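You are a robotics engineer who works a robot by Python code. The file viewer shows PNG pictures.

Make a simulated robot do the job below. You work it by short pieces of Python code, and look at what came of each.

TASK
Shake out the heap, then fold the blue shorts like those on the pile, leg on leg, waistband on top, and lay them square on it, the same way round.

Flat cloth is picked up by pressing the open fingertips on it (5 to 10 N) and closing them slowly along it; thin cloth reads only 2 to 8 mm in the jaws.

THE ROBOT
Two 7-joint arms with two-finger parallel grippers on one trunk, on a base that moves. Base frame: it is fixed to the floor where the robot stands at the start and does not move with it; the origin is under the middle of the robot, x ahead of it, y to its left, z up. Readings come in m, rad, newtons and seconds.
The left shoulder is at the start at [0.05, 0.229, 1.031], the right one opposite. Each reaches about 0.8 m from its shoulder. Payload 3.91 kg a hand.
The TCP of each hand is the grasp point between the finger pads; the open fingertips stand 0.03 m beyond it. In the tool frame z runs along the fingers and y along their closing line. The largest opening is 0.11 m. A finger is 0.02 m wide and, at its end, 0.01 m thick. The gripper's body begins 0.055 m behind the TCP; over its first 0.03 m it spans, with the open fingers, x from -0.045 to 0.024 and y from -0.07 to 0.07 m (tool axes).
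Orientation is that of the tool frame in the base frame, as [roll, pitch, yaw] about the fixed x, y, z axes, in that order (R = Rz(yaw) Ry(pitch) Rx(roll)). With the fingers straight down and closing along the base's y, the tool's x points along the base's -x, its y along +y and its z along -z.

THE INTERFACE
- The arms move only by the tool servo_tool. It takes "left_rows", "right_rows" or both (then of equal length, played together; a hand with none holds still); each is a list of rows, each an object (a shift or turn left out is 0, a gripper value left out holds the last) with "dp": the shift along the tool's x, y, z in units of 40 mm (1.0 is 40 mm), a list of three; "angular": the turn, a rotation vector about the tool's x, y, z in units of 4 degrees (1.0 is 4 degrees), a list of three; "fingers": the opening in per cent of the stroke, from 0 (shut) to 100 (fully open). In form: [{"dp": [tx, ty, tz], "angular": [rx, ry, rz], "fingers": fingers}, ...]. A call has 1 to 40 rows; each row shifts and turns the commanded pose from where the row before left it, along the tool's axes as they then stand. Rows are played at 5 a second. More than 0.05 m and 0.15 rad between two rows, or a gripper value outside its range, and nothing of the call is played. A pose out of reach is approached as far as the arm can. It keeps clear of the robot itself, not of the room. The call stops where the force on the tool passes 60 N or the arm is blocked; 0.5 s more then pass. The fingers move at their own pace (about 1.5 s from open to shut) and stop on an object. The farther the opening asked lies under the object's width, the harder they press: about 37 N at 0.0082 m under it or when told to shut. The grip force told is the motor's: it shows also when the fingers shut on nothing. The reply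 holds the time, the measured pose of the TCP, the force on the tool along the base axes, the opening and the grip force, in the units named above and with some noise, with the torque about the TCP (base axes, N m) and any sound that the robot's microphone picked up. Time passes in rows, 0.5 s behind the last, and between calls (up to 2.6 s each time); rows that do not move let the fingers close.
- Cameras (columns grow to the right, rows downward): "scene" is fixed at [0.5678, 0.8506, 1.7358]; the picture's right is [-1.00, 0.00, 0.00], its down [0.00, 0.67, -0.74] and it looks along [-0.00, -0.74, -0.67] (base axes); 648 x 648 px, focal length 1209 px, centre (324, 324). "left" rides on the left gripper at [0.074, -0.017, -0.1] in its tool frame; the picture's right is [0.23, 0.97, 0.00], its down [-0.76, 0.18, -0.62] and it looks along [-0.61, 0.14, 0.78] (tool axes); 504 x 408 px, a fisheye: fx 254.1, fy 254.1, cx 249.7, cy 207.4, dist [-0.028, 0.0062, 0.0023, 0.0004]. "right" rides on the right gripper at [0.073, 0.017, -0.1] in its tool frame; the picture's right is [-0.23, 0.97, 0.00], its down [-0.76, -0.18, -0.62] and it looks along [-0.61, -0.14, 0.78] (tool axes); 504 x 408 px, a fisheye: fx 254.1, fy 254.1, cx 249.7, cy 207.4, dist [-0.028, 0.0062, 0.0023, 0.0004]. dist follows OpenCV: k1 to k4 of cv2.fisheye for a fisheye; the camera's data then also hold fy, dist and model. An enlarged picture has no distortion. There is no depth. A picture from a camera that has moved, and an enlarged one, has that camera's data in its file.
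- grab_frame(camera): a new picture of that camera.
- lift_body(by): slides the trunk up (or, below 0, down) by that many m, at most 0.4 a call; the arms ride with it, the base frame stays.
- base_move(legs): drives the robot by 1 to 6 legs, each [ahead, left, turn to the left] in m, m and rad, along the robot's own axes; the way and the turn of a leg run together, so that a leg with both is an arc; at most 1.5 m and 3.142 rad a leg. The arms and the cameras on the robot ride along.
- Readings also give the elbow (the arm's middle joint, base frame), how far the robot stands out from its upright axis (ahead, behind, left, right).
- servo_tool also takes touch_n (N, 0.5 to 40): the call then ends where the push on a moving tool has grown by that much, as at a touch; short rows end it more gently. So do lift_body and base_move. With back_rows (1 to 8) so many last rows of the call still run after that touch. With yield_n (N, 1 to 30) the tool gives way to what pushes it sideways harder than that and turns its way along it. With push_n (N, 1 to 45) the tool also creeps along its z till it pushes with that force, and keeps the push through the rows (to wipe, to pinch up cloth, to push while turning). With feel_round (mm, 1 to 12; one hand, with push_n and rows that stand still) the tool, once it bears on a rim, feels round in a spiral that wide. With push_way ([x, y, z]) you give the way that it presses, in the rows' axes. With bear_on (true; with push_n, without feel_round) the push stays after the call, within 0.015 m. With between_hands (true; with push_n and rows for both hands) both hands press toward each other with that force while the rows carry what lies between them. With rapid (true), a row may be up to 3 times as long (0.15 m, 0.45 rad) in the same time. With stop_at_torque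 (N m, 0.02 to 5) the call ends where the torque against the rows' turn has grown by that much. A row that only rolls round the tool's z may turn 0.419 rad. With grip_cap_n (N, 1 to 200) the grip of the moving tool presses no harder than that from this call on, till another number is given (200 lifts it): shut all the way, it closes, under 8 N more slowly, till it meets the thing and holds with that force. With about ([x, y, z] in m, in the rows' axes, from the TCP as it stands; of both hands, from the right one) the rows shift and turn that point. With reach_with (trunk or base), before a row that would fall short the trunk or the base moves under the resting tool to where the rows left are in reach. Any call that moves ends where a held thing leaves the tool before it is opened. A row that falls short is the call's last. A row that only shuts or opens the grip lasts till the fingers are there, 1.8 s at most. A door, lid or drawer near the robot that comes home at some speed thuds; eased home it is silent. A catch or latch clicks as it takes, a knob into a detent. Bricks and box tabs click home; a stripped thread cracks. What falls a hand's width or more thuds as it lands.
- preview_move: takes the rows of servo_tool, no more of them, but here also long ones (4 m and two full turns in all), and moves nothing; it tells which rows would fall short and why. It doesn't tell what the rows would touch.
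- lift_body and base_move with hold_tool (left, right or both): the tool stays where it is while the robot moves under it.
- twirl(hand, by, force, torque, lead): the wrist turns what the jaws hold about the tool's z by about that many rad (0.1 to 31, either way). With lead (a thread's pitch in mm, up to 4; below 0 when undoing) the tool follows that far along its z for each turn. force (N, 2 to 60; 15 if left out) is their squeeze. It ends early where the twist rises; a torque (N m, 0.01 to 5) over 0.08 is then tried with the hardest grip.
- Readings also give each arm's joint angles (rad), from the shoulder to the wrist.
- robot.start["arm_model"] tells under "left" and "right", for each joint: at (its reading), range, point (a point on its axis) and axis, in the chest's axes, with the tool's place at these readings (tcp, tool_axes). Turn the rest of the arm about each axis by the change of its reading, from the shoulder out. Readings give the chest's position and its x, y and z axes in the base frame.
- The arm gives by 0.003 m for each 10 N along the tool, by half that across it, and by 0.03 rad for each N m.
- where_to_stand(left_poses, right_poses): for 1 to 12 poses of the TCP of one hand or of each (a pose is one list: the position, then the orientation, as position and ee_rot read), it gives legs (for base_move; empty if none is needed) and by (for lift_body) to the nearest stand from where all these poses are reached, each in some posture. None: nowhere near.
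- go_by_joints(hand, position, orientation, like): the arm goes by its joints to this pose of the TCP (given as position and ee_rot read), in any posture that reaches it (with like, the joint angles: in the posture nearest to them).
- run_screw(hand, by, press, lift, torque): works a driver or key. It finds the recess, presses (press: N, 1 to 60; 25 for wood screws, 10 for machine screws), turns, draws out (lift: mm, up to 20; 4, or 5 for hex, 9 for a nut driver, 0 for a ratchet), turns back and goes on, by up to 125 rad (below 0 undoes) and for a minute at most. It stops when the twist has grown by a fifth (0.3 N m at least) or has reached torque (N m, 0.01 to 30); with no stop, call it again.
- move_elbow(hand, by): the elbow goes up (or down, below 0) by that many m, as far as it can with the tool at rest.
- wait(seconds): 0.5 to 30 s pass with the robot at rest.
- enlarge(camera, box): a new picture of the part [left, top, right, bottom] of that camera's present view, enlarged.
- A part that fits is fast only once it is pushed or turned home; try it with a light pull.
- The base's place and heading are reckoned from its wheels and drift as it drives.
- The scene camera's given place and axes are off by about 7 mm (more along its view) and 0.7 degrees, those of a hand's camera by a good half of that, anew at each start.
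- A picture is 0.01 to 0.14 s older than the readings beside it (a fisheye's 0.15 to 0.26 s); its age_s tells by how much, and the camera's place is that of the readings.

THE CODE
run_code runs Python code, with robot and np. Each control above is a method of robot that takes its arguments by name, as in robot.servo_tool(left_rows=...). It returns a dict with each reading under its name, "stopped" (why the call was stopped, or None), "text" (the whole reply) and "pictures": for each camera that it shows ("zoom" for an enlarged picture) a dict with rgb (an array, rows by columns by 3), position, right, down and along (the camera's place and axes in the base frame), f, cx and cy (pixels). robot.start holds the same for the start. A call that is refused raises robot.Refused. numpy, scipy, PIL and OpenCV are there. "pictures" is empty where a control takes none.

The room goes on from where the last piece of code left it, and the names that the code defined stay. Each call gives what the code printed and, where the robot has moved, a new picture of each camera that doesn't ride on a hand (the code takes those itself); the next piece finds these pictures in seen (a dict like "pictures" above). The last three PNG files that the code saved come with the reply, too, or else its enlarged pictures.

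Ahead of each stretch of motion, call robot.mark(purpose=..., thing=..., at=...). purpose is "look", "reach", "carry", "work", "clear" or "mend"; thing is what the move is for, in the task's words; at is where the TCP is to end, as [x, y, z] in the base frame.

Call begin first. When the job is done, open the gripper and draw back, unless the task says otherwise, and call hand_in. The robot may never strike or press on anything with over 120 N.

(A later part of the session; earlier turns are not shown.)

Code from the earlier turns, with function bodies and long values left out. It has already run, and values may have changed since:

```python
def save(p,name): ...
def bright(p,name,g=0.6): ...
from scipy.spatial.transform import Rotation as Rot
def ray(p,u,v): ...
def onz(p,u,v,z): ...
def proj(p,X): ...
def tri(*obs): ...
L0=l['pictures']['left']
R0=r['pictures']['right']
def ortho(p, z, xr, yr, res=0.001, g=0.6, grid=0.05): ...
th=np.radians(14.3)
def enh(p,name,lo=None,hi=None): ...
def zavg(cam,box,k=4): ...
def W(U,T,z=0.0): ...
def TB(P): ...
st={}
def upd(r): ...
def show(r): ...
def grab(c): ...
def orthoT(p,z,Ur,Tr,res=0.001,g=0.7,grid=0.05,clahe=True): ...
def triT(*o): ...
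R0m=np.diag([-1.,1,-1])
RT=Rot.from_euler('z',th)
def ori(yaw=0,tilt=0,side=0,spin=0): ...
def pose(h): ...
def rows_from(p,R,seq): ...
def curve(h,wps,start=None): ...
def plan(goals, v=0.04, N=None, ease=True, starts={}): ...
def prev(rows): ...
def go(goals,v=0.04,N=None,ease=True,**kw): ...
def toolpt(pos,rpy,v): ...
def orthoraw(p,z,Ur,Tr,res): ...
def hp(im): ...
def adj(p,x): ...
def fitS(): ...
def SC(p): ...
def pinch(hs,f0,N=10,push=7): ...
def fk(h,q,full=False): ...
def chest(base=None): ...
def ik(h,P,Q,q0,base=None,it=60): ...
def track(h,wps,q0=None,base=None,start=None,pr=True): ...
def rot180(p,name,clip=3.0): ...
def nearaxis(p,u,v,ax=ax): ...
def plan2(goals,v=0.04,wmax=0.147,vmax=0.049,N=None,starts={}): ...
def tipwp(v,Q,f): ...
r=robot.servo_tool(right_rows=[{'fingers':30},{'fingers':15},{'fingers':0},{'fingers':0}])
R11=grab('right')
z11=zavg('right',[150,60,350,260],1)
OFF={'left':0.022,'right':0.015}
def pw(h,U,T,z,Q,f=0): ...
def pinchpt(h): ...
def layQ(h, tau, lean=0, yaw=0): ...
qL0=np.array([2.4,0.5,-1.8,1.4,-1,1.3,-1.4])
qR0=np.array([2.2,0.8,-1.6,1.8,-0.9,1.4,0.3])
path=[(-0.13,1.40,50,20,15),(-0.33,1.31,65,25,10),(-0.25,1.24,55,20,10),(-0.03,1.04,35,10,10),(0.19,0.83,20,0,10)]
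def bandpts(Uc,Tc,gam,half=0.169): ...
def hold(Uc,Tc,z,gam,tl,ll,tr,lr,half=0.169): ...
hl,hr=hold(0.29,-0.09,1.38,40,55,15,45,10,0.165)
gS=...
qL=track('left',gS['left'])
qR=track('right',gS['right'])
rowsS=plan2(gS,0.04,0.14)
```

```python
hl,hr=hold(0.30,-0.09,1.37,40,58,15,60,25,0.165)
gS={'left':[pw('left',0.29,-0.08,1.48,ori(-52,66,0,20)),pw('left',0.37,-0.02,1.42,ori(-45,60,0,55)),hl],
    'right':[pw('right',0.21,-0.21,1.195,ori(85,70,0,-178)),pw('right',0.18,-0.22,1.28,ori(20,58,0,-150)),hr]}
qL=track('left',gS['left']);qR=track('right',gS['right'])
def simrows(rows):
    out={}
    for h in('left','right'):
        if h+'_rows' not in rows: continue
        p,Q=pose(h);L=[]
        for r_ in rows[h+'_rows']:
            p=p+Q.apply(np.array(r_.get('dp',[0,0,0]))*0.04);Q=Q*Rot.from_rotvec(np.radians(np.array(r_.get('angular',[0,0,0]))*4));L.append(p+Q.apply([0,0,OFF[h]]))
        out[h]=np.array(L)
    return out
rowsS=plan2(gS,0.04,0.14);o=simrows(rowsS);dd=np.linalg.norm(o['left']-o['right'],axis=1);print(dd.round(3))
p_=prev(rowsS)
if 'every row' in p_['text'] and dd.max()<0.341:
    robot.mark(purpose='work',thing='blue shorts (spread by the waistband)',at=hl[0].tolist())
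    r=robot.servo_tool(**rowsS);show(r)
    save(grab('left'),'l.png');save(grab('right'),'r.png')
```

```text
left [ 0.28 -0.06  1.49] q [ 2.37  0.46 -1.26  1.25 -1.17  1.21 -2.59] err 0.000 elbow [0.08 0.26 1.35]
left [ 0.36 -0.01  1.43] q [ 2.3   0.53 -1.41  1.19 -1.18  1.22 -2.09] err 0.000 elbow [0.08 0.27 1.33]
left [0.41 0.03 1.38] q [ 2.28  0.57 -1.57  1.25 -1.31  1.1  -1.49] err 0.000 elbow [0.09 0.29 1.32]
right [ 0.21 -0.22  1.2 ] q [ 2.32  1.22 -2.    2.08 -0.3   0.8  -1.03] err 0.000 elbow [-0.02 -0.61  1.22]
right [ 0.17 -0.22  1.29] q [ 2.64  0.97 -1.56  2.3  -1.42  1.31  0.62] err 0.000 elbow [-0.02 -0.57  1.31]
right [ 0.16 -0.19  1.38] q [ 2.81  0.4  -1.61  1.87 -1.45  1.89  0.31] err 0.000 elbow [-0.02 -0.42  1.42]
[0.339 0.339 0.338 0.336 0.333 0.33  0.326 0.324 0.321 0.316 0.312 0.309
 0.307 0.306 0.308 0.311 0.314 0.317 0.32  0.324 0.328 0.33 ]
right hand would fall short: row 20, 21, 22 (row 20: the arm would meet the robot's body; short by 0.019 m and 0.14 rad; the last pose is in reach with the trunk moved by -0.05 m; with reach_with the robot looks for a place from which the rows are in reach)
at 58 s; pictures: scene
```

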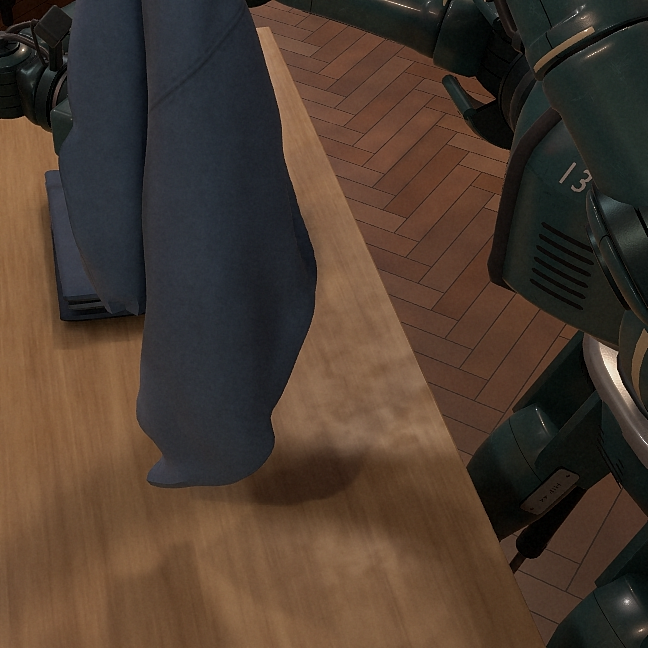

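```python
def shake_rows(startL,startR,gam,cycles=3,ah=0.06,az=0.03):
    e=RT.apply([np.sin(np.radians(gam)),-np.cos(np.radians(gam)),0]);up=np.array([0,0,1.])
    offs=[]
    for c in range(cycles):
        a=e*ah+up*az;b=-e*ah*0.7-up*az
        offs+=[a,a,b,b]
    offs+=[np.zeros(3),np.zeros(3)]
    return {'left_rows':rows_from(startL[0],startL[1],[(startL[0]+o,startL[1],None) for o in offs]),'right_rows':rows_from(startR[0],startR[1],[(startR[0]+o,startR[1],None) for o in offs])}
hl,hr=hold(0.32,-0.11,1.37,52,58,10,52,10,0.167)
gS={'left':[pw('left',0.29,-0.08,1.48,ori(-50,66,0,20)),pw('left',0.37,-0.02,1.42,ori(-42,60,0,55)),hl],
    'right':[pw('right',0.23,-0.22,1.195,ori(85,70,0,-178)),pw('right',0.22,-0.24,1.28,ori(25,58,0,-145)),hr]}
qL=track('left',gS['left']);qR=track('right',gS['right'])
rowsS=plan2(gS,0.04,0.14);o=simrows(rowsS);dd=np.linalg.norm(o['left']-o['right'],axis=1);print(dd.round(3))
sh=shake_rows(hl,hr,52)
p_=prev({k:rowsS[k]+sh[k] for k in rowsS})
if 'every row' in p_['text'] and dd.max()<0.341:
    robot.mark(purpose='work',thing='blue shorts (spread by the waistband)',at=hl[0].tolist())
    r=robot.servo_tool(**rowsS);show(r)
    save(grab('left'),'l.png');save(grab('right'),'r.png')
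```

```text
left [ 0.28 -0.06  1.49] q [ 2.39  0.47 -1.29  1.26 -1.18  1.2  -2.55] err 0.000 elbow [0.07 0.26 1.35]
left [ 0.36 -0.01  1.43] q [ 2.33  0.53 -1.44  1.22 -1.2   1.2  -2.03] err 0.000 elbow [0.08 0.27 1.33]
left [0.41 0.03 1.38] q [ 2.34  0.57 -1.64  1.29 -1.37  1.1  -1.3 ] err 0.000 elbow [0.08 0.28 1.33]
right [ 0.23 -0.23  1.2 ] q [ 2.29  1.2  -1.99  2.   -0.28  0.85 -1.08] err 0.000 elbow [-0.01 -0.61  1.22]
right [ 0.21 -0.25  1.29] q [ 2.64  1.05 -1.71  2.22 -1.42  1.17  0.29] err 0.000 elbow [-0.03 -0.58  1.29]
right [ 0.21 -0.24  1.38] q [ 2.78  0.47 -1.73  1.72 -1.4   1.86  0.05] err 0.000 elbow [-0.01 -0.45  1.41]
[0.339 0.339 0.339 0.337 0.334 0.331 0.327 0.324 0.321 0.316 0.31  0.305
 0.302 0.301 0.301 0.303 0.306 0.311 0.318 0.325 0.331 0.334]
every row is in reach
stopped None t 62.4
left UTz [0.4065 0.0293 1.3825] rot [-2.121, 0.096, -1.833] F [0.5, 0.0, -0.9] gap 0.004 grip 37.1 q [2.524, 0.525, -1.953, 1.29, -1.126, 0.949, -1.356]
right UTz [ 0.207  -0.2358  1.3796] rot [2.229, -0.103, 1.295] F [-0.2, -0.4, -1.4] gap 0.0037 grip 6.6 q [2.763, 0.471, -1.71, 1.716, -1.407, 1.873, 0.049]
at 63 s; pictures: scene, l.png, r.png
```

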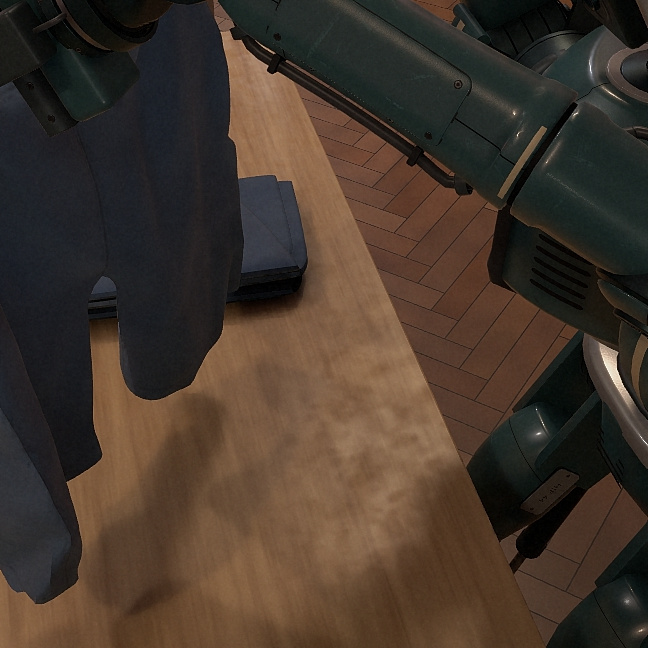

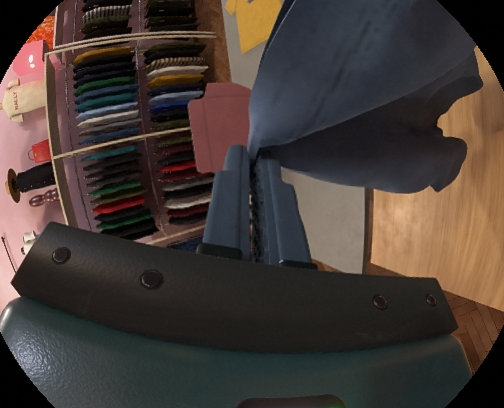

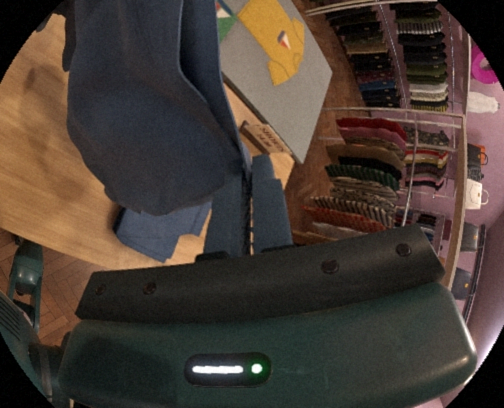

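```python
enh(zavg('right',[190,110,310,230],4),'z1.png')
enh(zavg('left',[195,100,315,220],2),'z2.png')
Sh=SC(grab('scene'));bright(Sh,'s.png',0.55)
print(np.linalg.norm(pinchpt('left')-pinchpt('right')))
```

```text
0.333100110771958
at 66 s; pictures: z1.png, z2.png, s.png
```

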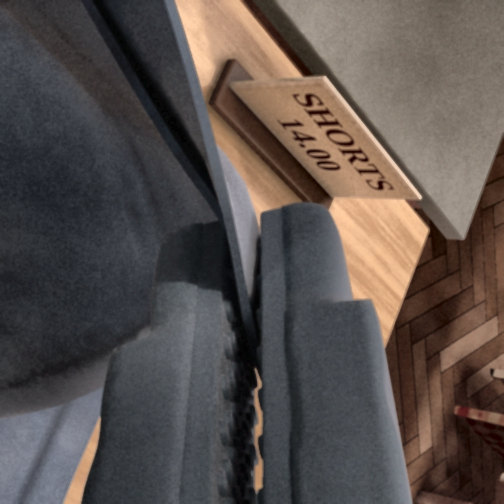

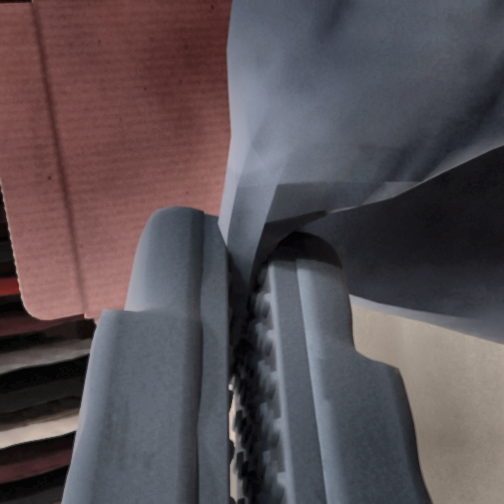

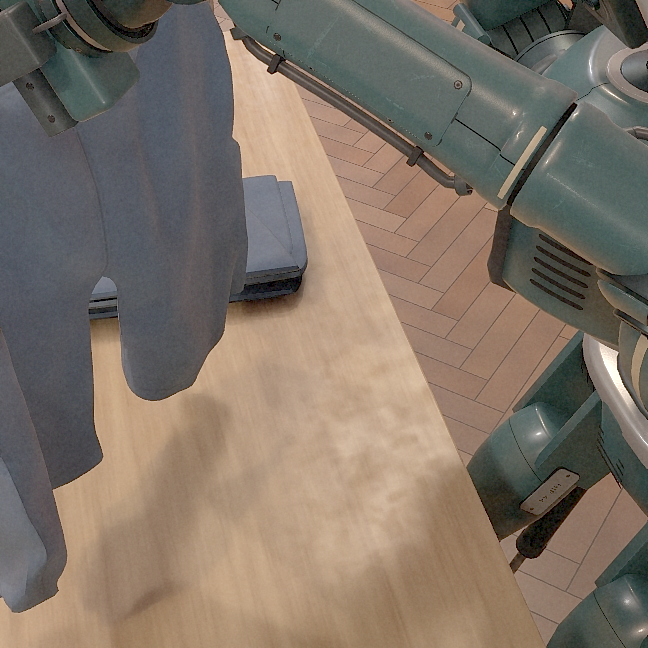

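```python
b=pinchpt('left')-pinchpt('right');b/=np.linalg.norm(b)
(pl,Ql),(pr_,Qr)=pose('left'),pose('right')
robot.mark(purpose='work',thing='blue shorts (draw the waistband taut and shake out)',at=(pl+b*0.012).tolist())
rows={'left_rows':rows_from(pl,Ql,[(pl+b*0.003*i,Ql,0) for i in range(1,6)]),'right_rows':rows_from(pr_,Qr,[(pr_-b*0.003*i,Qr,0) for i in range(1,6)])}
r=robot.servo_tool(**rows,touch_n=1.5);show(r)
print(np.linalg.norm(pinchpt('left')-pinchpt('right')),np.array(st['left_contact_force'])@b,np.array(st['right_contact_force'])@b)
save(grab('left'),'l.png');save(grab('right'),'r.png')
```

```text
stopped stopped in row 5 (right hand): the force on the tool changed by as much as was asked; the commanded pose now lies on the row's line, as far along as the tool got t 67.3
left UTz [0.4106 0.0367 1.3818] rot [-2.122, 0.094, -1.834] F [0.1, -0.6, -1.0] gap 0.004 grip 37.2 q [2.512, 0.534, -1.946, 1.272, -1.124, 0.955, -1.382]
right UTz [ 0.2014 -0.2436  1.3789] rot [2.229, -0.107, 1.297] F [0.4, 0.4, -1.2] gap 0.0037 grip 7.6 q [2.772, 0.501, -1.705, 1.742, -1.403, 1.88, 0.047]
0.350949165792079 -0.5102401226443818 0.5253917989934044
at 68 s; pictures: scene, l.png, r.png
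```

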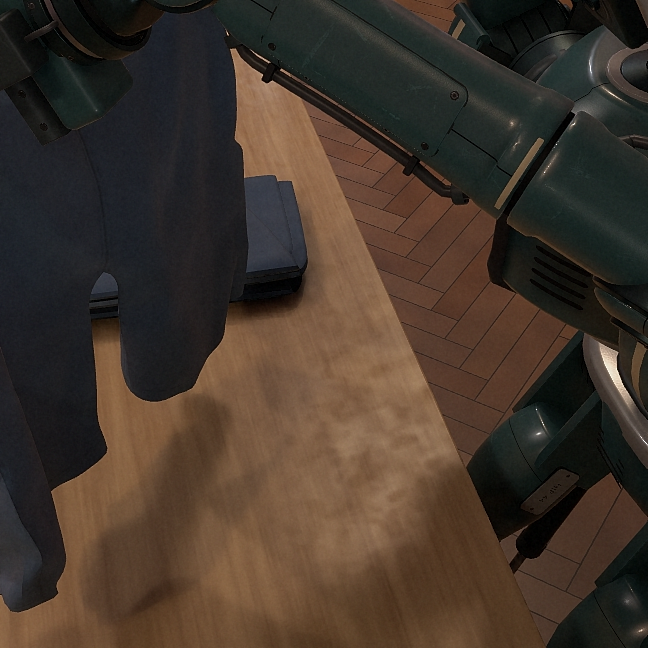

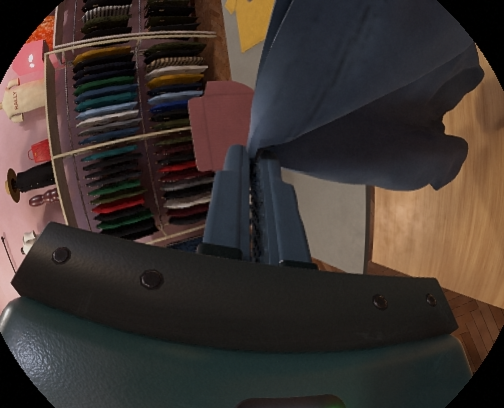

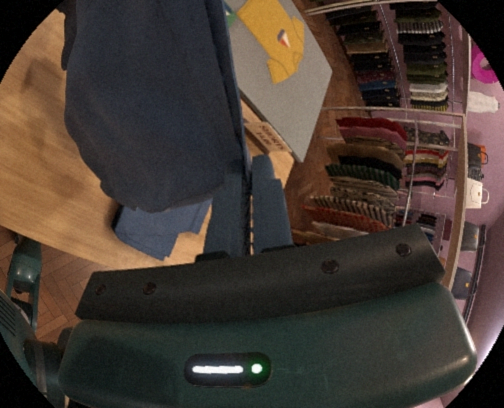

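```python
sh=shake_rows(pose('left'),pose('right'),52)
p_=prev(sh)
if 'every row' in p_['text']:
    robot.mark(purpose='work',thing='blue shorts (shake out)',at=list(st['left_position']))
    r=robot.servo_tool(**sh,rapid=True);show(r)
```

```text
every row is in reach
stopped None t 75.3
left UTz [0.4109 0.0362 1.3823] rot [-2.121, 0.094, -1.834] F [0.5, -0.9, -1.1] gap 0.004 grip 36.8 q [2.512, 0.534, -1.948, 1.274, -1.124, 0.951, -1.381]
right UTz [ 0.2014 -0.2434  1.3791] rot [2.225, -0.107, 1.299] F [0.8, 0.3, -1.3] gap 0.0037 grip 6.3 q [2.751, 0.504, -1.679, 1.745, -1.419, 1.897, 0.051]
at 75 s; pictures: scene
```

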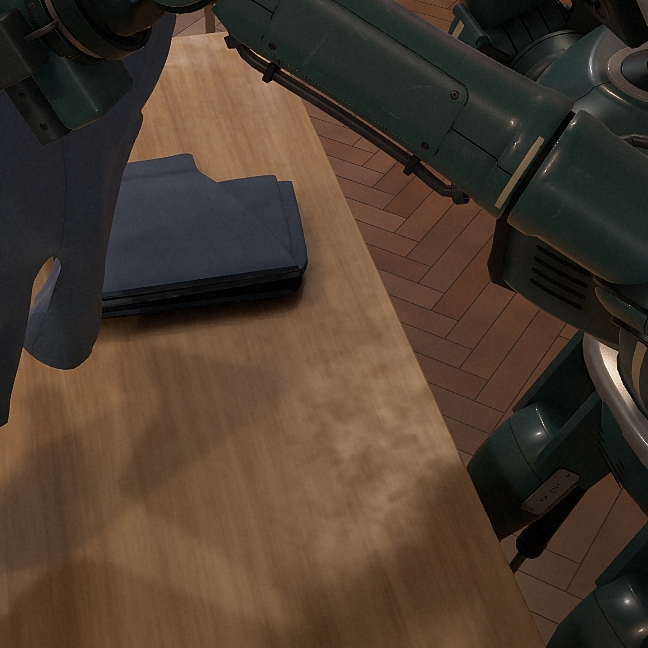

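```python
r=robot.wait(seconds=2.5);show(r)
Sh=SC(grab('scene'));bright(Sh,'s.png',0.55)
Lh=grab('left');Rh=grab('right');bright(Lh,'l.png',0.6);bright(Rh,'r.png',0.6)
```

```text
stopped None t 80.7
left UTz [0.4109 0.0362 1.3822] rot [-2.122, 0.094, -1.835] F [0.0, -0.7, -1.0] gap 0.004 grip 36.8 q [2.512, 0.534, -1.948, 1.274, -1.124, 0.951, -1.381]
right UTz [ 0.2013 -0.2433  1.3791] rot [2.225, -0.107, 1.299] F [0.1, 0.0, -1.1] gap 0.0037 grip 6.8 q [2.751, 0.504, -1.679, 1.747, -1.419, 1.897, 0.052]
at 82 s; pictures: scene, s.png, l.png, r.png
```

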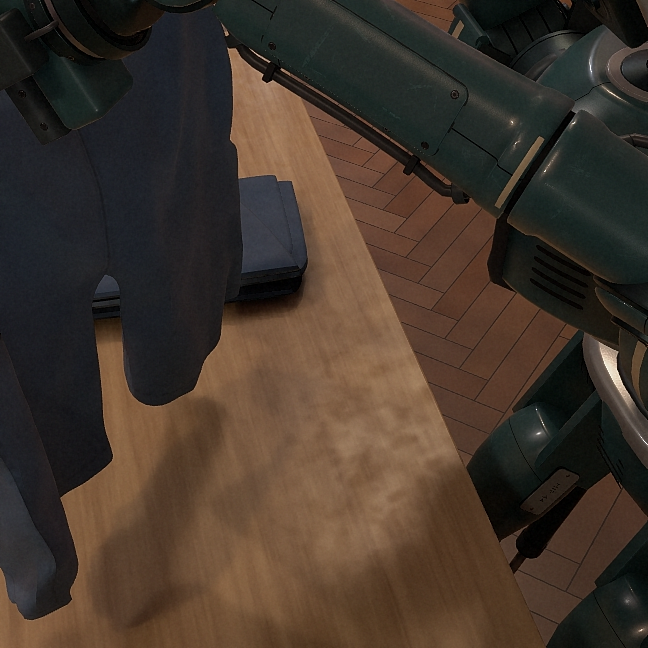

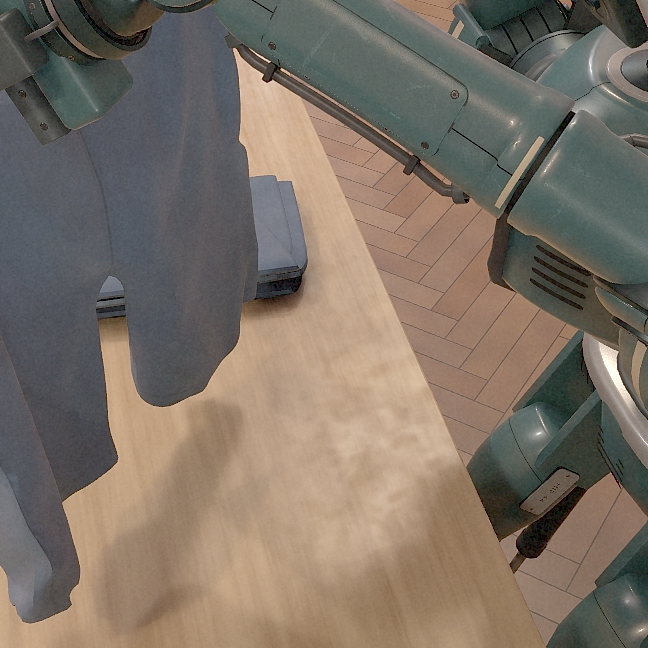

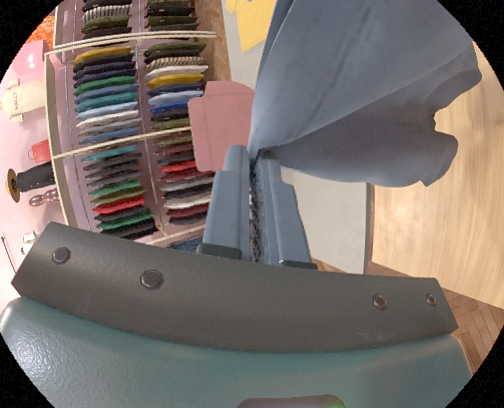

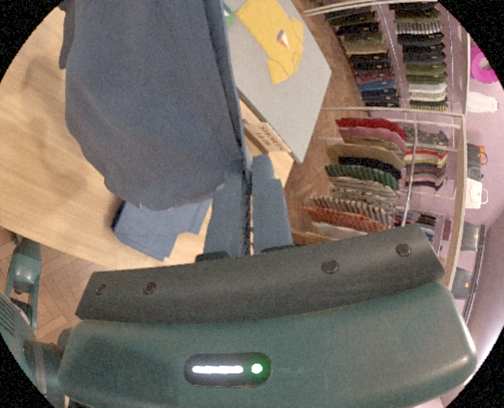

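```python
Sh=SC(grab('scene'));Lh=grab('left');Rh=grab('right')
zL=zavg('left',[370,20,504,210],1);enh(zL,'z1.png')
zR=zavg('right',[40,0,250,230],1);enh(zR,'z2.png')
zS=SC(zavg('scene',[0,300,340,640],1));enh(zS,'z3.png')
A_,B_=pinchpt('left'),pinchpt('right');b=(A_-B_);b[2]=0;b/=np.linalg.norm(b);nrm=np.cross([0,0,1],b);C_=(A_+B_)/2
def onplane(p,u,v,off=0):
    o,d=ray(p,u,v);s=((C_+nrm*off-o)@nrm)/(d@nrm);X=o+s*d;return np.array([(X-C_)@b,off,X[2]-C_[2]]).round(3)
for uv in[(108,277),(113,460),(135,400),(160,405),(232,345),(62,497),(25,620),(72,603)]: print(uv,[onplane(Sh,*uv,o).tolist() for o in(0,0.05,0.1)])
```

```text
(108, 277) [[0.014, 0.0, -0.256], [0.081, 0.05, -0.189], [0.149, 0.1, -0.122]]
(113, 460) [[0.046, 0.0, -0.444], [0.11, 0.05, -0.357], [0.174, 0.1, -0.27]]
(135, 400) [[0.001, 0.0, -0.41], [0.07, 0.05, -0.326], [0.138, 0.1, -0.242]]
(160, 405) [[-0.038, 0.0, -0.452], [0.035, 0.05, -0.364], [0.108, 0.1, -0.275]]
(232, 345) [[-0.183, 0.0, -0.497], [-0.095, 0.05, -0.404], [-0.006, 0.1, -0.311]]
(62, 497) [[0.122, 0.0, -0.414], [0.178, 0.05, -0.33], [0.233, 0.1, -0.246]]
(25, 620) [[0.197, 0.0, -0.49], [0.245, 0.05, -0.398], [0.293, 0.1, -0.306]]
(72, 603) [[0.138, 0.0, -0.543], [0.192, 0.05, -0.445], [0.246, 0.1, -0.347]]
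at 86 s; pictures: z1.png, z2.png, z3.png
```

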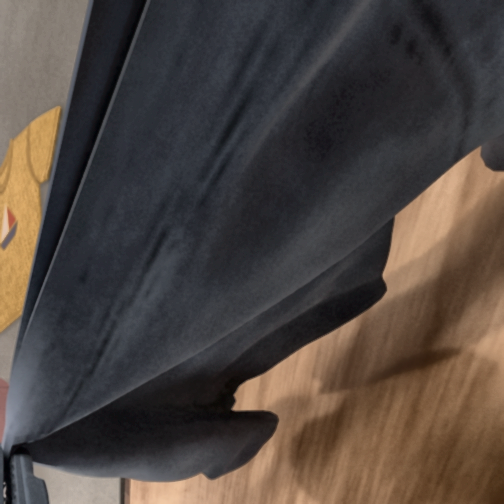

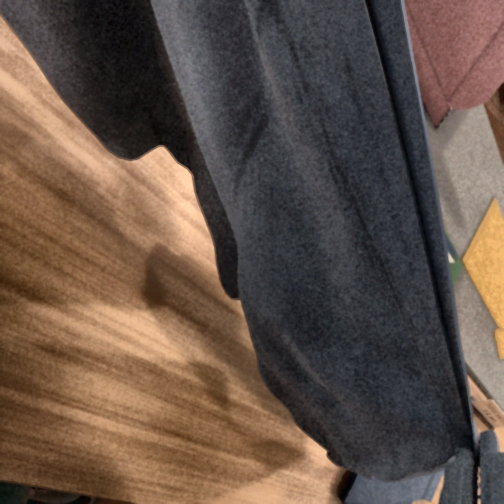

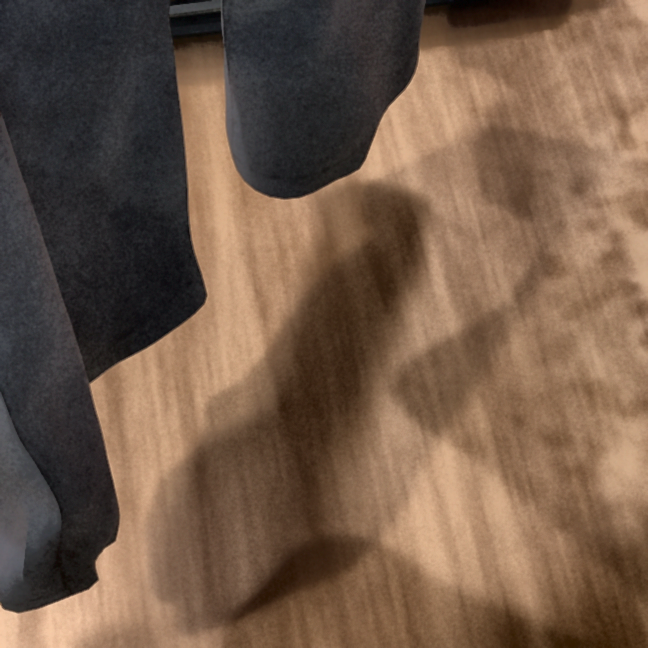

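```python
HALF=0.175
def holds(L):
    g={'left':[],'right':[]}
    for a in L:
        wl,wr=hold(*a,half=HALF);g['left'].append(wl);g['right'].append(wr)
    return g
gA=holds([(0.315,-0.21,1.355,36,64,15,50,10),(0.305,-0.285,1.315,20,70,22,45,8),(0.30,-0.25,1.24,15,64,22,40,5),(0.28,-0.10,1.11,11,52,20,30,0)])
qL=track('left',gA['left']);qR=track('right',gA['right'])
rowsA=plan2(gA,0.028,0.1);o=simrows(rowsA);dd=np.linalg.norm(o['left']-o['right'],axis=1);print(len(dd),dd.round(3))
p_=prev(rowsA)
base=(-0.27,-0.03,0,1.14);a,b=qL.copy(),qR.copy()
for x in[(0.25,0.0,1.08,10,50,30,25,0),(0.235,0.12,0.95,10,45,28,18,0),(0.22,0.23,0.83,10,40,25,15,0)]:
    wl,wr=hold(*x,half=HALF)
    a,e1,el1=ik('left',wl[0],wl[1],a,base,it=120);b,e2,el2=ik('right',wr[0],wr[1],b,base,it=120)
    print(x[1],'L',a.round(2),'%.3f'%e1,el1.round(2),'R',b.round(2),'%.3f'%e2,el2.round(2))
```

```text
left [ 0.44 -0.1   1.36] q [ 2.35  0.3  -1.86  1.13 -1.11  0.74 -1.45] err 0.000 elbow [0.1  0.21 1.35]
left [ 0.46 -0.21  1.32] q [ 2.18  0.08 -1.8   1.   -1.14  0.52 -1.53] err 0.000 elbow [0.14 0.14 1.31]
left [ 0.46 -0.19  1.25] q [ 2.07  0.18 -1.79  1.13 -1.13  0.52 -1.68] err 0.000 elbow [0.15 0.17 1.29]
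left [ 0.44 -0.05  1.12] q [ 1.92  0.56 -1.82  1.45 -1.12  0.61 -2.01] err 0.000 elbow [0.14 0.28 1.23]
right [ 0.16 -0.31  1.36] q [ 2.92  0.58 -1.87  1.84 -1.3   1.99  0.21] err 0.002 elbow [-0.05 -0.48  1.4 ]
right [ 0.13 -0.34  1.33] q [ 2.95  0.6  -2.02  1.93 -1.13  1.99  0.48] err 0.035 elbow [-0.06 -0.48  1.4 ]
right [ 0.13 -0.29  1.25] q [ 2.88  0.48 -2.01  2.03 -0.94  1.96  0.84] err 0.000 elbow [-0.04 -0.45  1.41]
right [ 0.11 -0.13  1.12] q [ 2.61  0.01 -1.91  1.91 -0.72  1.62  1.3 ] err 0.000 elbow [ 0.05 -0.31  1.4 ]
27 [0.351 0.351 0.351 0.351 0.351 0.351 0.35  0.349 0.347 0.346 0.346 0.348
 0.351 0.352 0.351 0.35  0.35  0.351 0.351 0.351 0.351 0.351 0.351 0.351
 0.35  0.35  0.35 ]
right hand would fall short: row 9, 10, 11, 12 (row 9: joint 1, 6 at its end (1 is at the shoulder); short by 0.005 m and 0.017 rad; another posture of the arm reaches the last pose; with reach_with the robot looks for a place from which the rows are in reach)
0.0 L [ 1.85  0.5  -1.87  1.24 -1.21  0.52 -2.06] 0.000 [0.05 0.33 1.21] R [ 2.44 -0.08 -2.01  1.66 -0.82  1.57  1.19] 0.000 [-0.02 -0.22  1.37]
0.12 L [ 1.6   0.74 -1.81  1.28 -1.12  0.51 -2.48] 0.000 [0.02 0.39 1.14] R [ 1.8  -0.32 -1.76  1.4  -1.33  1.67  1.5 ] 0.000 [ 0.06 -0.14  1.2 ]
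0.23 L [ 0.99  0.74 -1.01  1.   -1.42  0.85 -2.9 ] 0.000 [-0.01  0.4   1.02] R [ 1.23 -0.38 -1.65  0.91 -1.91  1.76  1.38] 0.161 [ 0.04 -0.13  1.05]
at 88 s; pictures: scene
```

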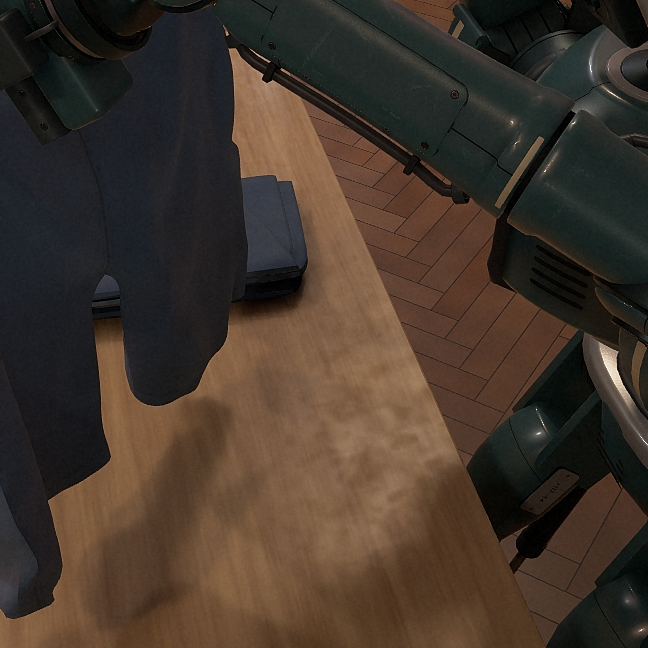

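```python
gA=holds([(0.315,-0.21,1.35,36,64,15,58,14),(0.305,-0.285,1.31,20,70,22,60,16),(0.30,-0.245,1.235,15,64,24,52,10),(0.28,-0.11,1.125,12,54,28,35,0),(0.26,0.0,1.03,11,46,32,22,-3)])
qL=track('left',gA['left']);qR=track('right',gA['right'])
rowsA=plan2(gA,0.028,0.1);o=simrows(rowsA);dd=np.linalg.norm(o['left']-o['right'],axis=1);print(len(dd),dd.round(3))
p_=prev(rowsA)
base=(-0.19,0.04,15,1.14);a,b=qL.copy(),qR.copy()
for x in[(0.26,0.0,1.03,11,46,32,22,-3),(0.24,0.12,0.92,10,45,28,22,-5),(0.22,0.23,0.83,10,42,25,22,-8)]:
    wl,wr=hold(*x,half=HALF)
    a,e1,el1=ik('left',wl[0],wl[1],a,base,it=120);b,e2,el2=ik('right',wr[0],wr[1],b,base,it=120)
    print(x[1],'L',a.round(2),'%.3f'%e1,el1.round(2),'R',b.round(2),'%.3f'%e2,el2.round(2))
```

```text
left [ 0.44 -0.1   1.36] q [ 2.35  0.3  -1.86  1.15 -1.12  0.73 -1.44] err 0.000 elbow [0.1  0.21 1.35]
left [ 0.46 -0.21  1.32] q [ 2.18  0.08 -1.81  1.02 -1.15  0.5  -1.52] err 0.000 elbow [0.14 0.14 1.31]
left [ 0.46 -0.18  1.24] q [ 2.11  0.19 -1.85  1.18 -1.18  0.47 -1.59] err 0.000 elbow [0.15 0.18 1.29]
left [ 0.44 -0.06  1.14] q [ 2.12  0.52 -2.06  1.57 -1.35  0.38 -1.61] err 0.000 elbow [0.12 0.27 1.28]
left [0.42 0.04 1.04] q [ 2.09  0.76 -2.23  1.77 -1.67  0.33 -1.54] err 0.000 elbow [0.09 0.34 1.25]
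right [ 0.16 -0.31  1.36] q [ 2.89  0.62 -1.8   1.98 -1.42  1.99  0.24] err 0.000 elbow [-0.05 -0.49  1.4 ]
right [ 0.13 -0.33  1.32] q [ 2.95  0.62 -1.96  2.14 -1.32  1.99  0.51] err 0.035 elbow [-0.06 -0.49  1.4 ]
right [ 0.13 -0.28  1.24] q [ 2.9   0.39 -1.99  2.13 -1.04  1.96  0.89] err 0.000 elbow [-0.04 -0.42  1.42]
right [ 0.11 -0.14  1.14] q [ 2.64  0.   -1.92  1.91 -0.72  1.69  1.26] err 0.000 elbow [ 0.04 -0.3   1.41]
right [ 0.09 -0.03  1.04] q [ 2.23 -0.22 -1.77  1.73 -0.89  1.57  1.57] err 0.000 elbow [ 0.12 -0.24  1.32]
33 [0.351 0.351 0.351 0.351 0.351 0.351 0.35  0.349 0.347 0.346 0.346 0.347
 0.35  0.352 0.352 0.35  0.35  0.35  0.351 0.351 0.351 0.35  0.35  0.35
 0.35  0.35  0.35  0.35  0.35  0.35  0.35  0.35  0.35 ]
right hand would fall short: row 10, 11, 12, 13 (row 10: joint 1, 6 at its end (1 is at the shoulder); short by 0.006 m and 0.017 rad; another posture of the arm reaches the last pose; with reach_with the robot looks for a place from which the rows are in reach)
0.0 L [ 1.92  0.01 -2.05  1.26 -1.45  0.35 -1.6 ] 0.000 [0.09 0.34 1.24] R [ 2.32  0.45 -1.93  2.32 -0.94  1.53  1.68] 0.000 [ 0.16 -0.23  1.33]
0.12 L [ 1.65  0.33 -1.99  1.36 -1.3   0.31 -2.13] 0.000 [0.07 0.43 1.16] R [ 2.04 -0.05 -2.02  1.97 -1.05  1.33  1.83] 0.000 [ 0.18 -0.06  1.27]
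0.23 L [ 1.35  0.54 -1.76  1.24 -1.13  0.48 -2.71] 0.000 [0.02 0.48 1.08] R [ 1.41 -0.28 -1.82  1.43 -1.47  1.68  1.85] 0.000 [0.17 0.01 1.09]
at 89 s; pictures: scene
```

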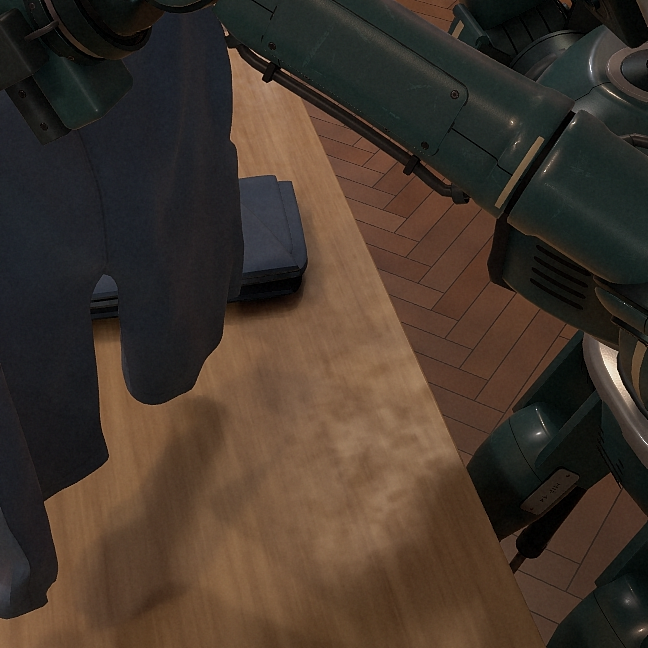

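```python
res=[]
for (t1,l1),(t2,l2),(t3,l3) in[((45,20),(40,30),(35,18)),((40,15),(30,25),(28,15)),((45,25),(45,38),(38,22)),((40,10),(20,20),(20,12))]:
    gA=holds([(0.32,-0.21,1.345,37,64,15,t1,l1),(0.31,-0.285,1.305,21,70,22,t2,l2),(0.305,-0.245,1.235,15,64,24,t3,l3),(0.28,-0.11,1.125,12,54,28,26,3),(0.26,0.0,1.03,11,46,32,20,-3)])
    print((t1,l1),(t2,l2),(t3,l3));qR=track('right',gA['right'][:3])
    rowsA=plan2(gA,0.028,0.1);p_=prev(rowsA);res.append((gA,rowsA,'every row' in p_['text']))
```

```text
(45, 20) (40, 30) (35, 18)
right [ 0.17 -0.31  1.35] q [ 2.83  0.74 -1.72  1.92 -1.33  1.92  0.21] err 0.000 elbow [-0.04 -0.52  1.37]
right [ 0.14 -0.34  1.31] q [ 2.83  0.9  -1.67  2.14 -1.3   1.97  0.5 ] err 0.000 elbow [-0.05 -0.55  1.34]
right [ 0.13 -0.28  1.25] q [ 2.79  0.64 -1.8   2.15 -1.07  1.91  0.92] err 0.000 elbow [-0.02 -0.49  1.38]
every row is in reach
(40, 15) (30, 25) (28, 15)
right [ 0.17 -0.31  1.36] q [ 2.83  0.69 -1.77  1.82 -1.25  1.95  0.21] err 0.000 elbow [-0.04 -0.51  1.38]
right [ 0.14 -0.34  1.32] q [ 2.83  0.89 -1.71  2.02 -1.18  1.97  0.53] err 0.000 elbow [-0.05 -0.55  1.34]
right [ 0.13 -0.28  1.25] q [ 2.77  0.68 -1.81  2.09 -1.    1.9   0.91] err 0.000 elbow [-0.02 -0.5   1.38]
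every row is in reach
(45, 25) (45, 38) (38, 22)
right [ 0.17 -0.31  1.35] q [ 2.8   0.79 -1.66  1.96 -1.36  1.88  0.21] err 0.000 elbow [-0.04 -0.53  1.36]
right [ 0.14 -0.34  1.31] q [ 2.79  0.97 -1.59  2.25 -1.41  1.93  0.46] err 0.000 elbow [-0.05 -0.57  1.32]
right [ 0.13 -0.28  1.25] q [ 2.79  0.64 -1.77  2.2  -1.12  1.91  0.93] err 0.000 elbow [-0.02 -0.49  1.38]
every row is in reach
(40, 10) (20, 20) (20, 12)
right [ 0.17 -0.31  1.36] q [ 2.86  0.63 -1.84  1.78 -1.22  1.98  0.2 ] err 0.000 elbow [-0.04 -0.49  1.39]
right [ 0.14 -0.35  1.32] q [ 2.82  0.89 -1.75  1.9  -1.06  1.98  0.55] err 0.000 elbow [-0.05 -0.55  1.34]
right [ 0.13 -0.29  1.25] q [ 2.75  0.73 -1.82  2.04 -0.93  1.87  0.89] err 0.000 elbow [-0.02 -0.51  1.37]
every row is in reach
at 89 s; pictures: scene
```

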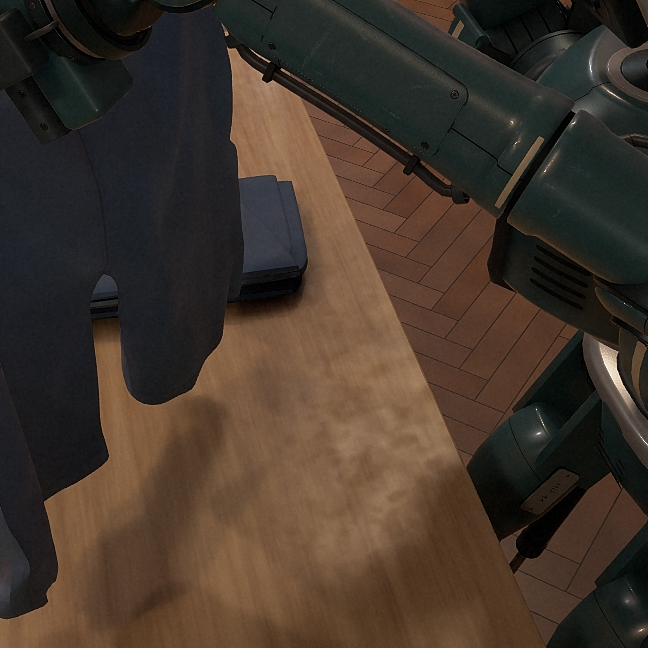

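```python
gA,rowsA,_=res[1]
robot.mark(purpose='work',thing='blue shorts (lay flat on the table)',at=W(0.39,0.26,0.845).tolist())
r=robot.servo_tool(**rowsA);show(r)
Sa=SC(grab('scene'));bright(Sa,'s.png',0.6)
La=grab('left');Ra=grab('right');bright(La,'l.png',0.7);bright(Ra,'r.png',0.7)
```

```text
stopped None t 96.1
left UTz [0.4158 0.0446 1.0419] rot [-2.255, 0.37, -2.277] F [-3.7, -1.4, -0.7] gap 0.004 grip 36.9 q [2.035, 0.791, -2.15, 1.778, -1.693, 0.377, -1.557]
right UTz [ 0.0864 -0.0289  1.0434] rot [2.785, 0.045, 0.424] F [4.1, 1.0, -0.2] gap 0.0035 grip 6.4 q [2.375, -0.23, -1.857, 1.752, -0.766, 1.436, 1.47]
at 97 s; pictures: scene, s.png, l.png, r.png
```

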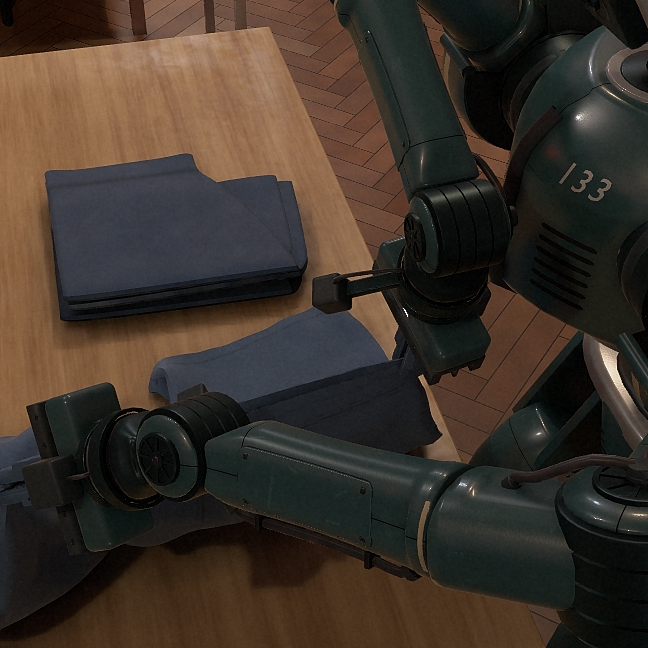

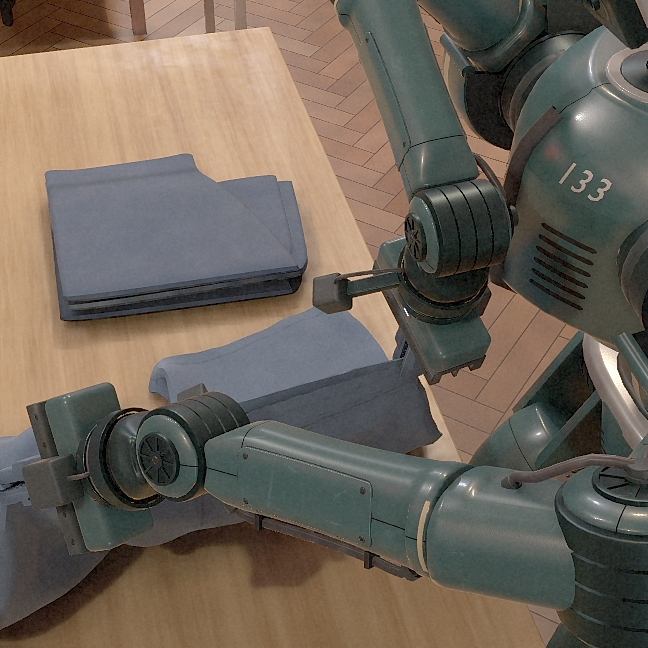

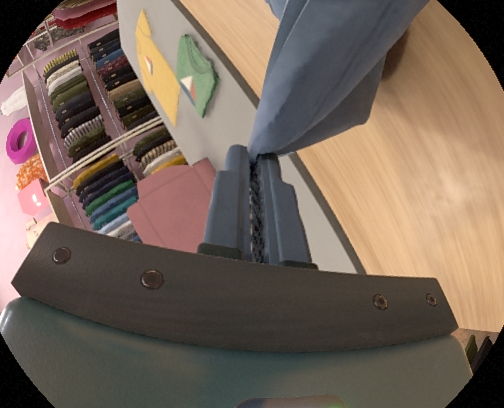

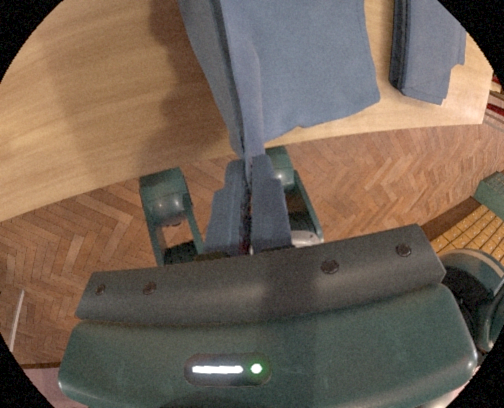

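```python
for nm,p,uv in[('far kink',La,(367,122)),('far2',La,(385,55)),('near hem',Ra,(380,98)),('near side',Ra,(300,127)),('near hem in',Sa,(157,362)),('near hem out',Sa,(347,310)),('far low',Sa,(0,628)),('far hem',Sa,(30,428))]:
    print(nm,[TB(onz(p,*uv,z)).round(3).tolist() for z in(0.812,0.86)])
enh(zavg('left',[230,0,460,170],2),'z1.png')
enh(zavg('scene',[0,400,248,648],2),'z2.png')
```

```text
far kink [[0.505, 0.042, 0.812], [0.468, 0.042, 0.86]]
far2 [[0.424, -0.01, 0.812], [0.402, -0.001, 0.86]]
near hem [[0.07, -0.376, 0.812], [0.083, -0.321, 0.86]]
near side [[0.026, -0.197, 0.812], [0.046, -0.168, 0.86]]
near hem in [[0.284, -0.314, 0.812], [0.287, -0.262, 0.86]]
near hem out [[0.055, -0.348, 0.812], [0.07, -0.295, 0.86]]
far low [[0.471, -0.002, 0.812], [0.465, 0.033, 0.86]]
far hem [[0.428, -0.246, 0.812], [0.424, -0.198, 0.86]]
at 97 s; pictures: z1.png, z2.png
```

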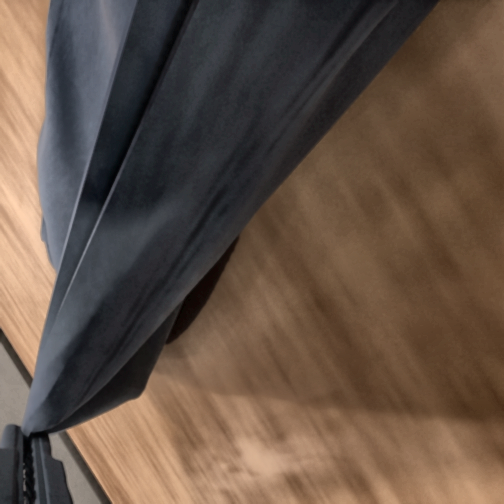

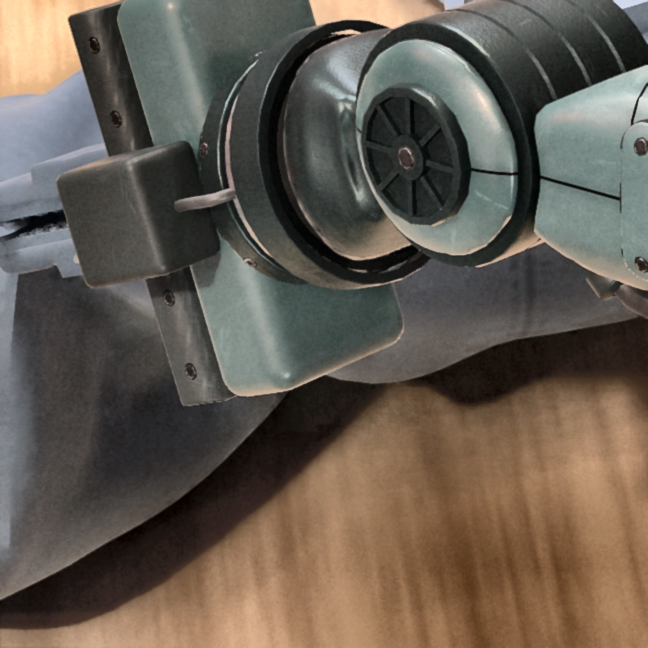

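```python
HALF=0.170
g=holds([(0.257,0.015,1.02,11,46,32,20,-3)])
r=robot.servo_tool(**plan(g,N=2,ease=False));show(r)
def base_to(U,T,hd,**kw):
    x,y,h=st['robot x, y, heading'];tgt=W(U,T);dh=th+np.radians(hd)-h
    d=Rot.from_euler('z',-(h+dh/2)).apply([tgt[0]-x,tgt[1]-y,0])
    k=(dh/2)/np.sin(dh/2) if abs(dh)>1e-3 else 1
    r=robot.base_move(legs=[[float(d[0]*k),float(d[1]*k),float(dh)]],**kw);show(r)
    x,y,h=st['robot x, y, heading'];print('base',TB([x,y,0]).round(3),round(np.degrees(h-th),1));return r
r=base_to(-0.19,0.02,15,hold_tool='both')
print(np.linalg.norm(pinchpt('left')-pinchpt('right')))
gB=holds([(0.24,0.115,0.925,10,45,28,25,-5),(0.225,0.20,0.828,10,42,22,28,-8)])
qL=track('left',gB['left']);qR=track('right',gB['right'])
rowsB=plan2(gB,0.025,0.1);p_=prev(rowsB)
```

```text
stopped None t 97.7
left UTz [0.4115 0.0582 1.0335] rot [-2.255, 0.384, -2.277] F [0.1, -0.2, -0.8] gap 0.004 grip 37.0 q [2.028, 0.833, -2.162, 1.801, -1.724, 0.363, -1.569]
right UTz [ 0.0897 -0.0119  1.0345] rot [2.796, 0.052, 0.424] F [0.8, -0.6, -0.5] gap 0.0035 grip 6.8 q [2.347, -0.279, -1.866, 1.689, -0.771, 1.431, 1.463]
stopped None t 101.0
left UTz [0.4122 0.0619 1.0337] rot [-2.257, 0.382, -2.27] F [-0.3, 0.4, -0.5] gap 0.004 grip 36.8 q [1.847, 0.141, -1.962, 1.346, -1.597, 0.396, -1.588]
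right UTz [ 0.0906 -0.0106  1.0348] rot [2.794, 0.056, 0.431] F [0.9, -0.4, -0.5] gap 0.0035 grip 6.6 q [2.466, 0.267, -2.084, 2.231, -0.831, 1.321, 1.567]
base [-0.187  0.018  0.   ] 15.5
0.3421705418079763
left [0.39 0.16 0.94] q [ 1.61  0.39 -1.9   1.38 -1.38  0.38 -2.13] err 0.000 elbow [0.05 0.43 1.14]
left [0.38 0.24 0.84] q [ 1.3   0.5  -1.66  1.18 -1.17  0.58 -2.72] err 0.000 elbow [0.02 0.45 1.06]
right [0.07 0.09 0.94] q [ 2.06 -0.13 -2.05  1.87 -0.97  1.36  1.79] err 0.000 elbow [ 0.17 -0.06  1.28]
right [0.06 0.18 0.84] q [ 1.45 -0.32 -1.9   1.37 -1.38  1.71  1.82] err 0.000 elbow [ 0.16 -0.    1.1 ]
every row is in reach
at 101 s; pictures: scene
```

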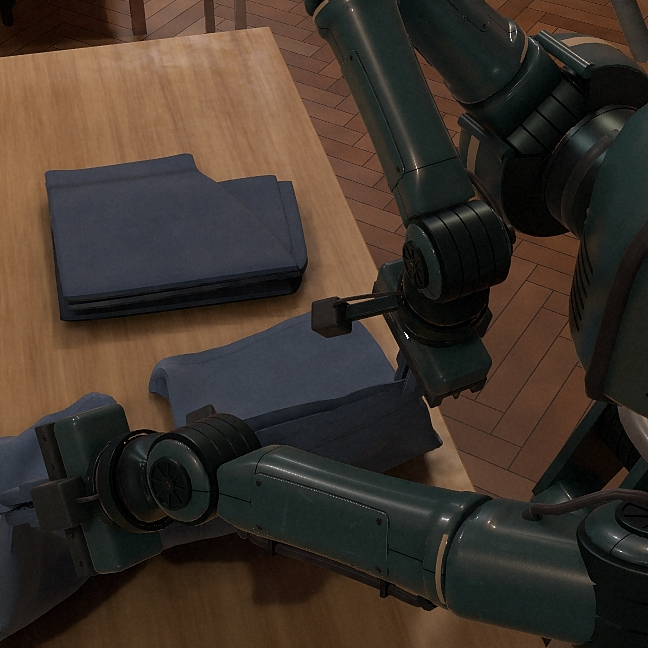

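```python
gB=holds([(0.24,0.12,0.925,10,44,28,25,-5),(0.225,0.205,0.835,10,38,20,28,-8)])
rowsB=plan2(gB,0.025,0.1);p_=prev(rowsB)
if 'every row' in p_['text']:
    r=robot.servo_tool(**rowsB);show(r)
    Sb=SC(grab('scene'));bright(Sb,'s.png',0.6)
    Lb=grab('left');Rb=grab('right');bright(Lb,'l.png',0.7);bright(Rb,'r.png',0.7)
```

```text
every row is in reach
stopped None t 104.8
left UTz [0.3824 0.2463 0.8519] rot [-2.445, 0.27, -2.494] F [-0.1, 0.1, -0.2] gap 0.004 grip 36.8 q [1.377, 0.478, -1.735, 1.171, -1.154, 0.634, -2.693]
right UTz [0.0581 0.1828 0.8483] rot [2.646, 0.122, 0.354] F [1.3, -0.7, -0.3] gap 0.0035 grip 6.4 q [1.623, -0.394, -2.04, 1.349, -1.164, 1.56, 1.768]
at 105 s; pictures: scene, s.png, l.png, r.png
```

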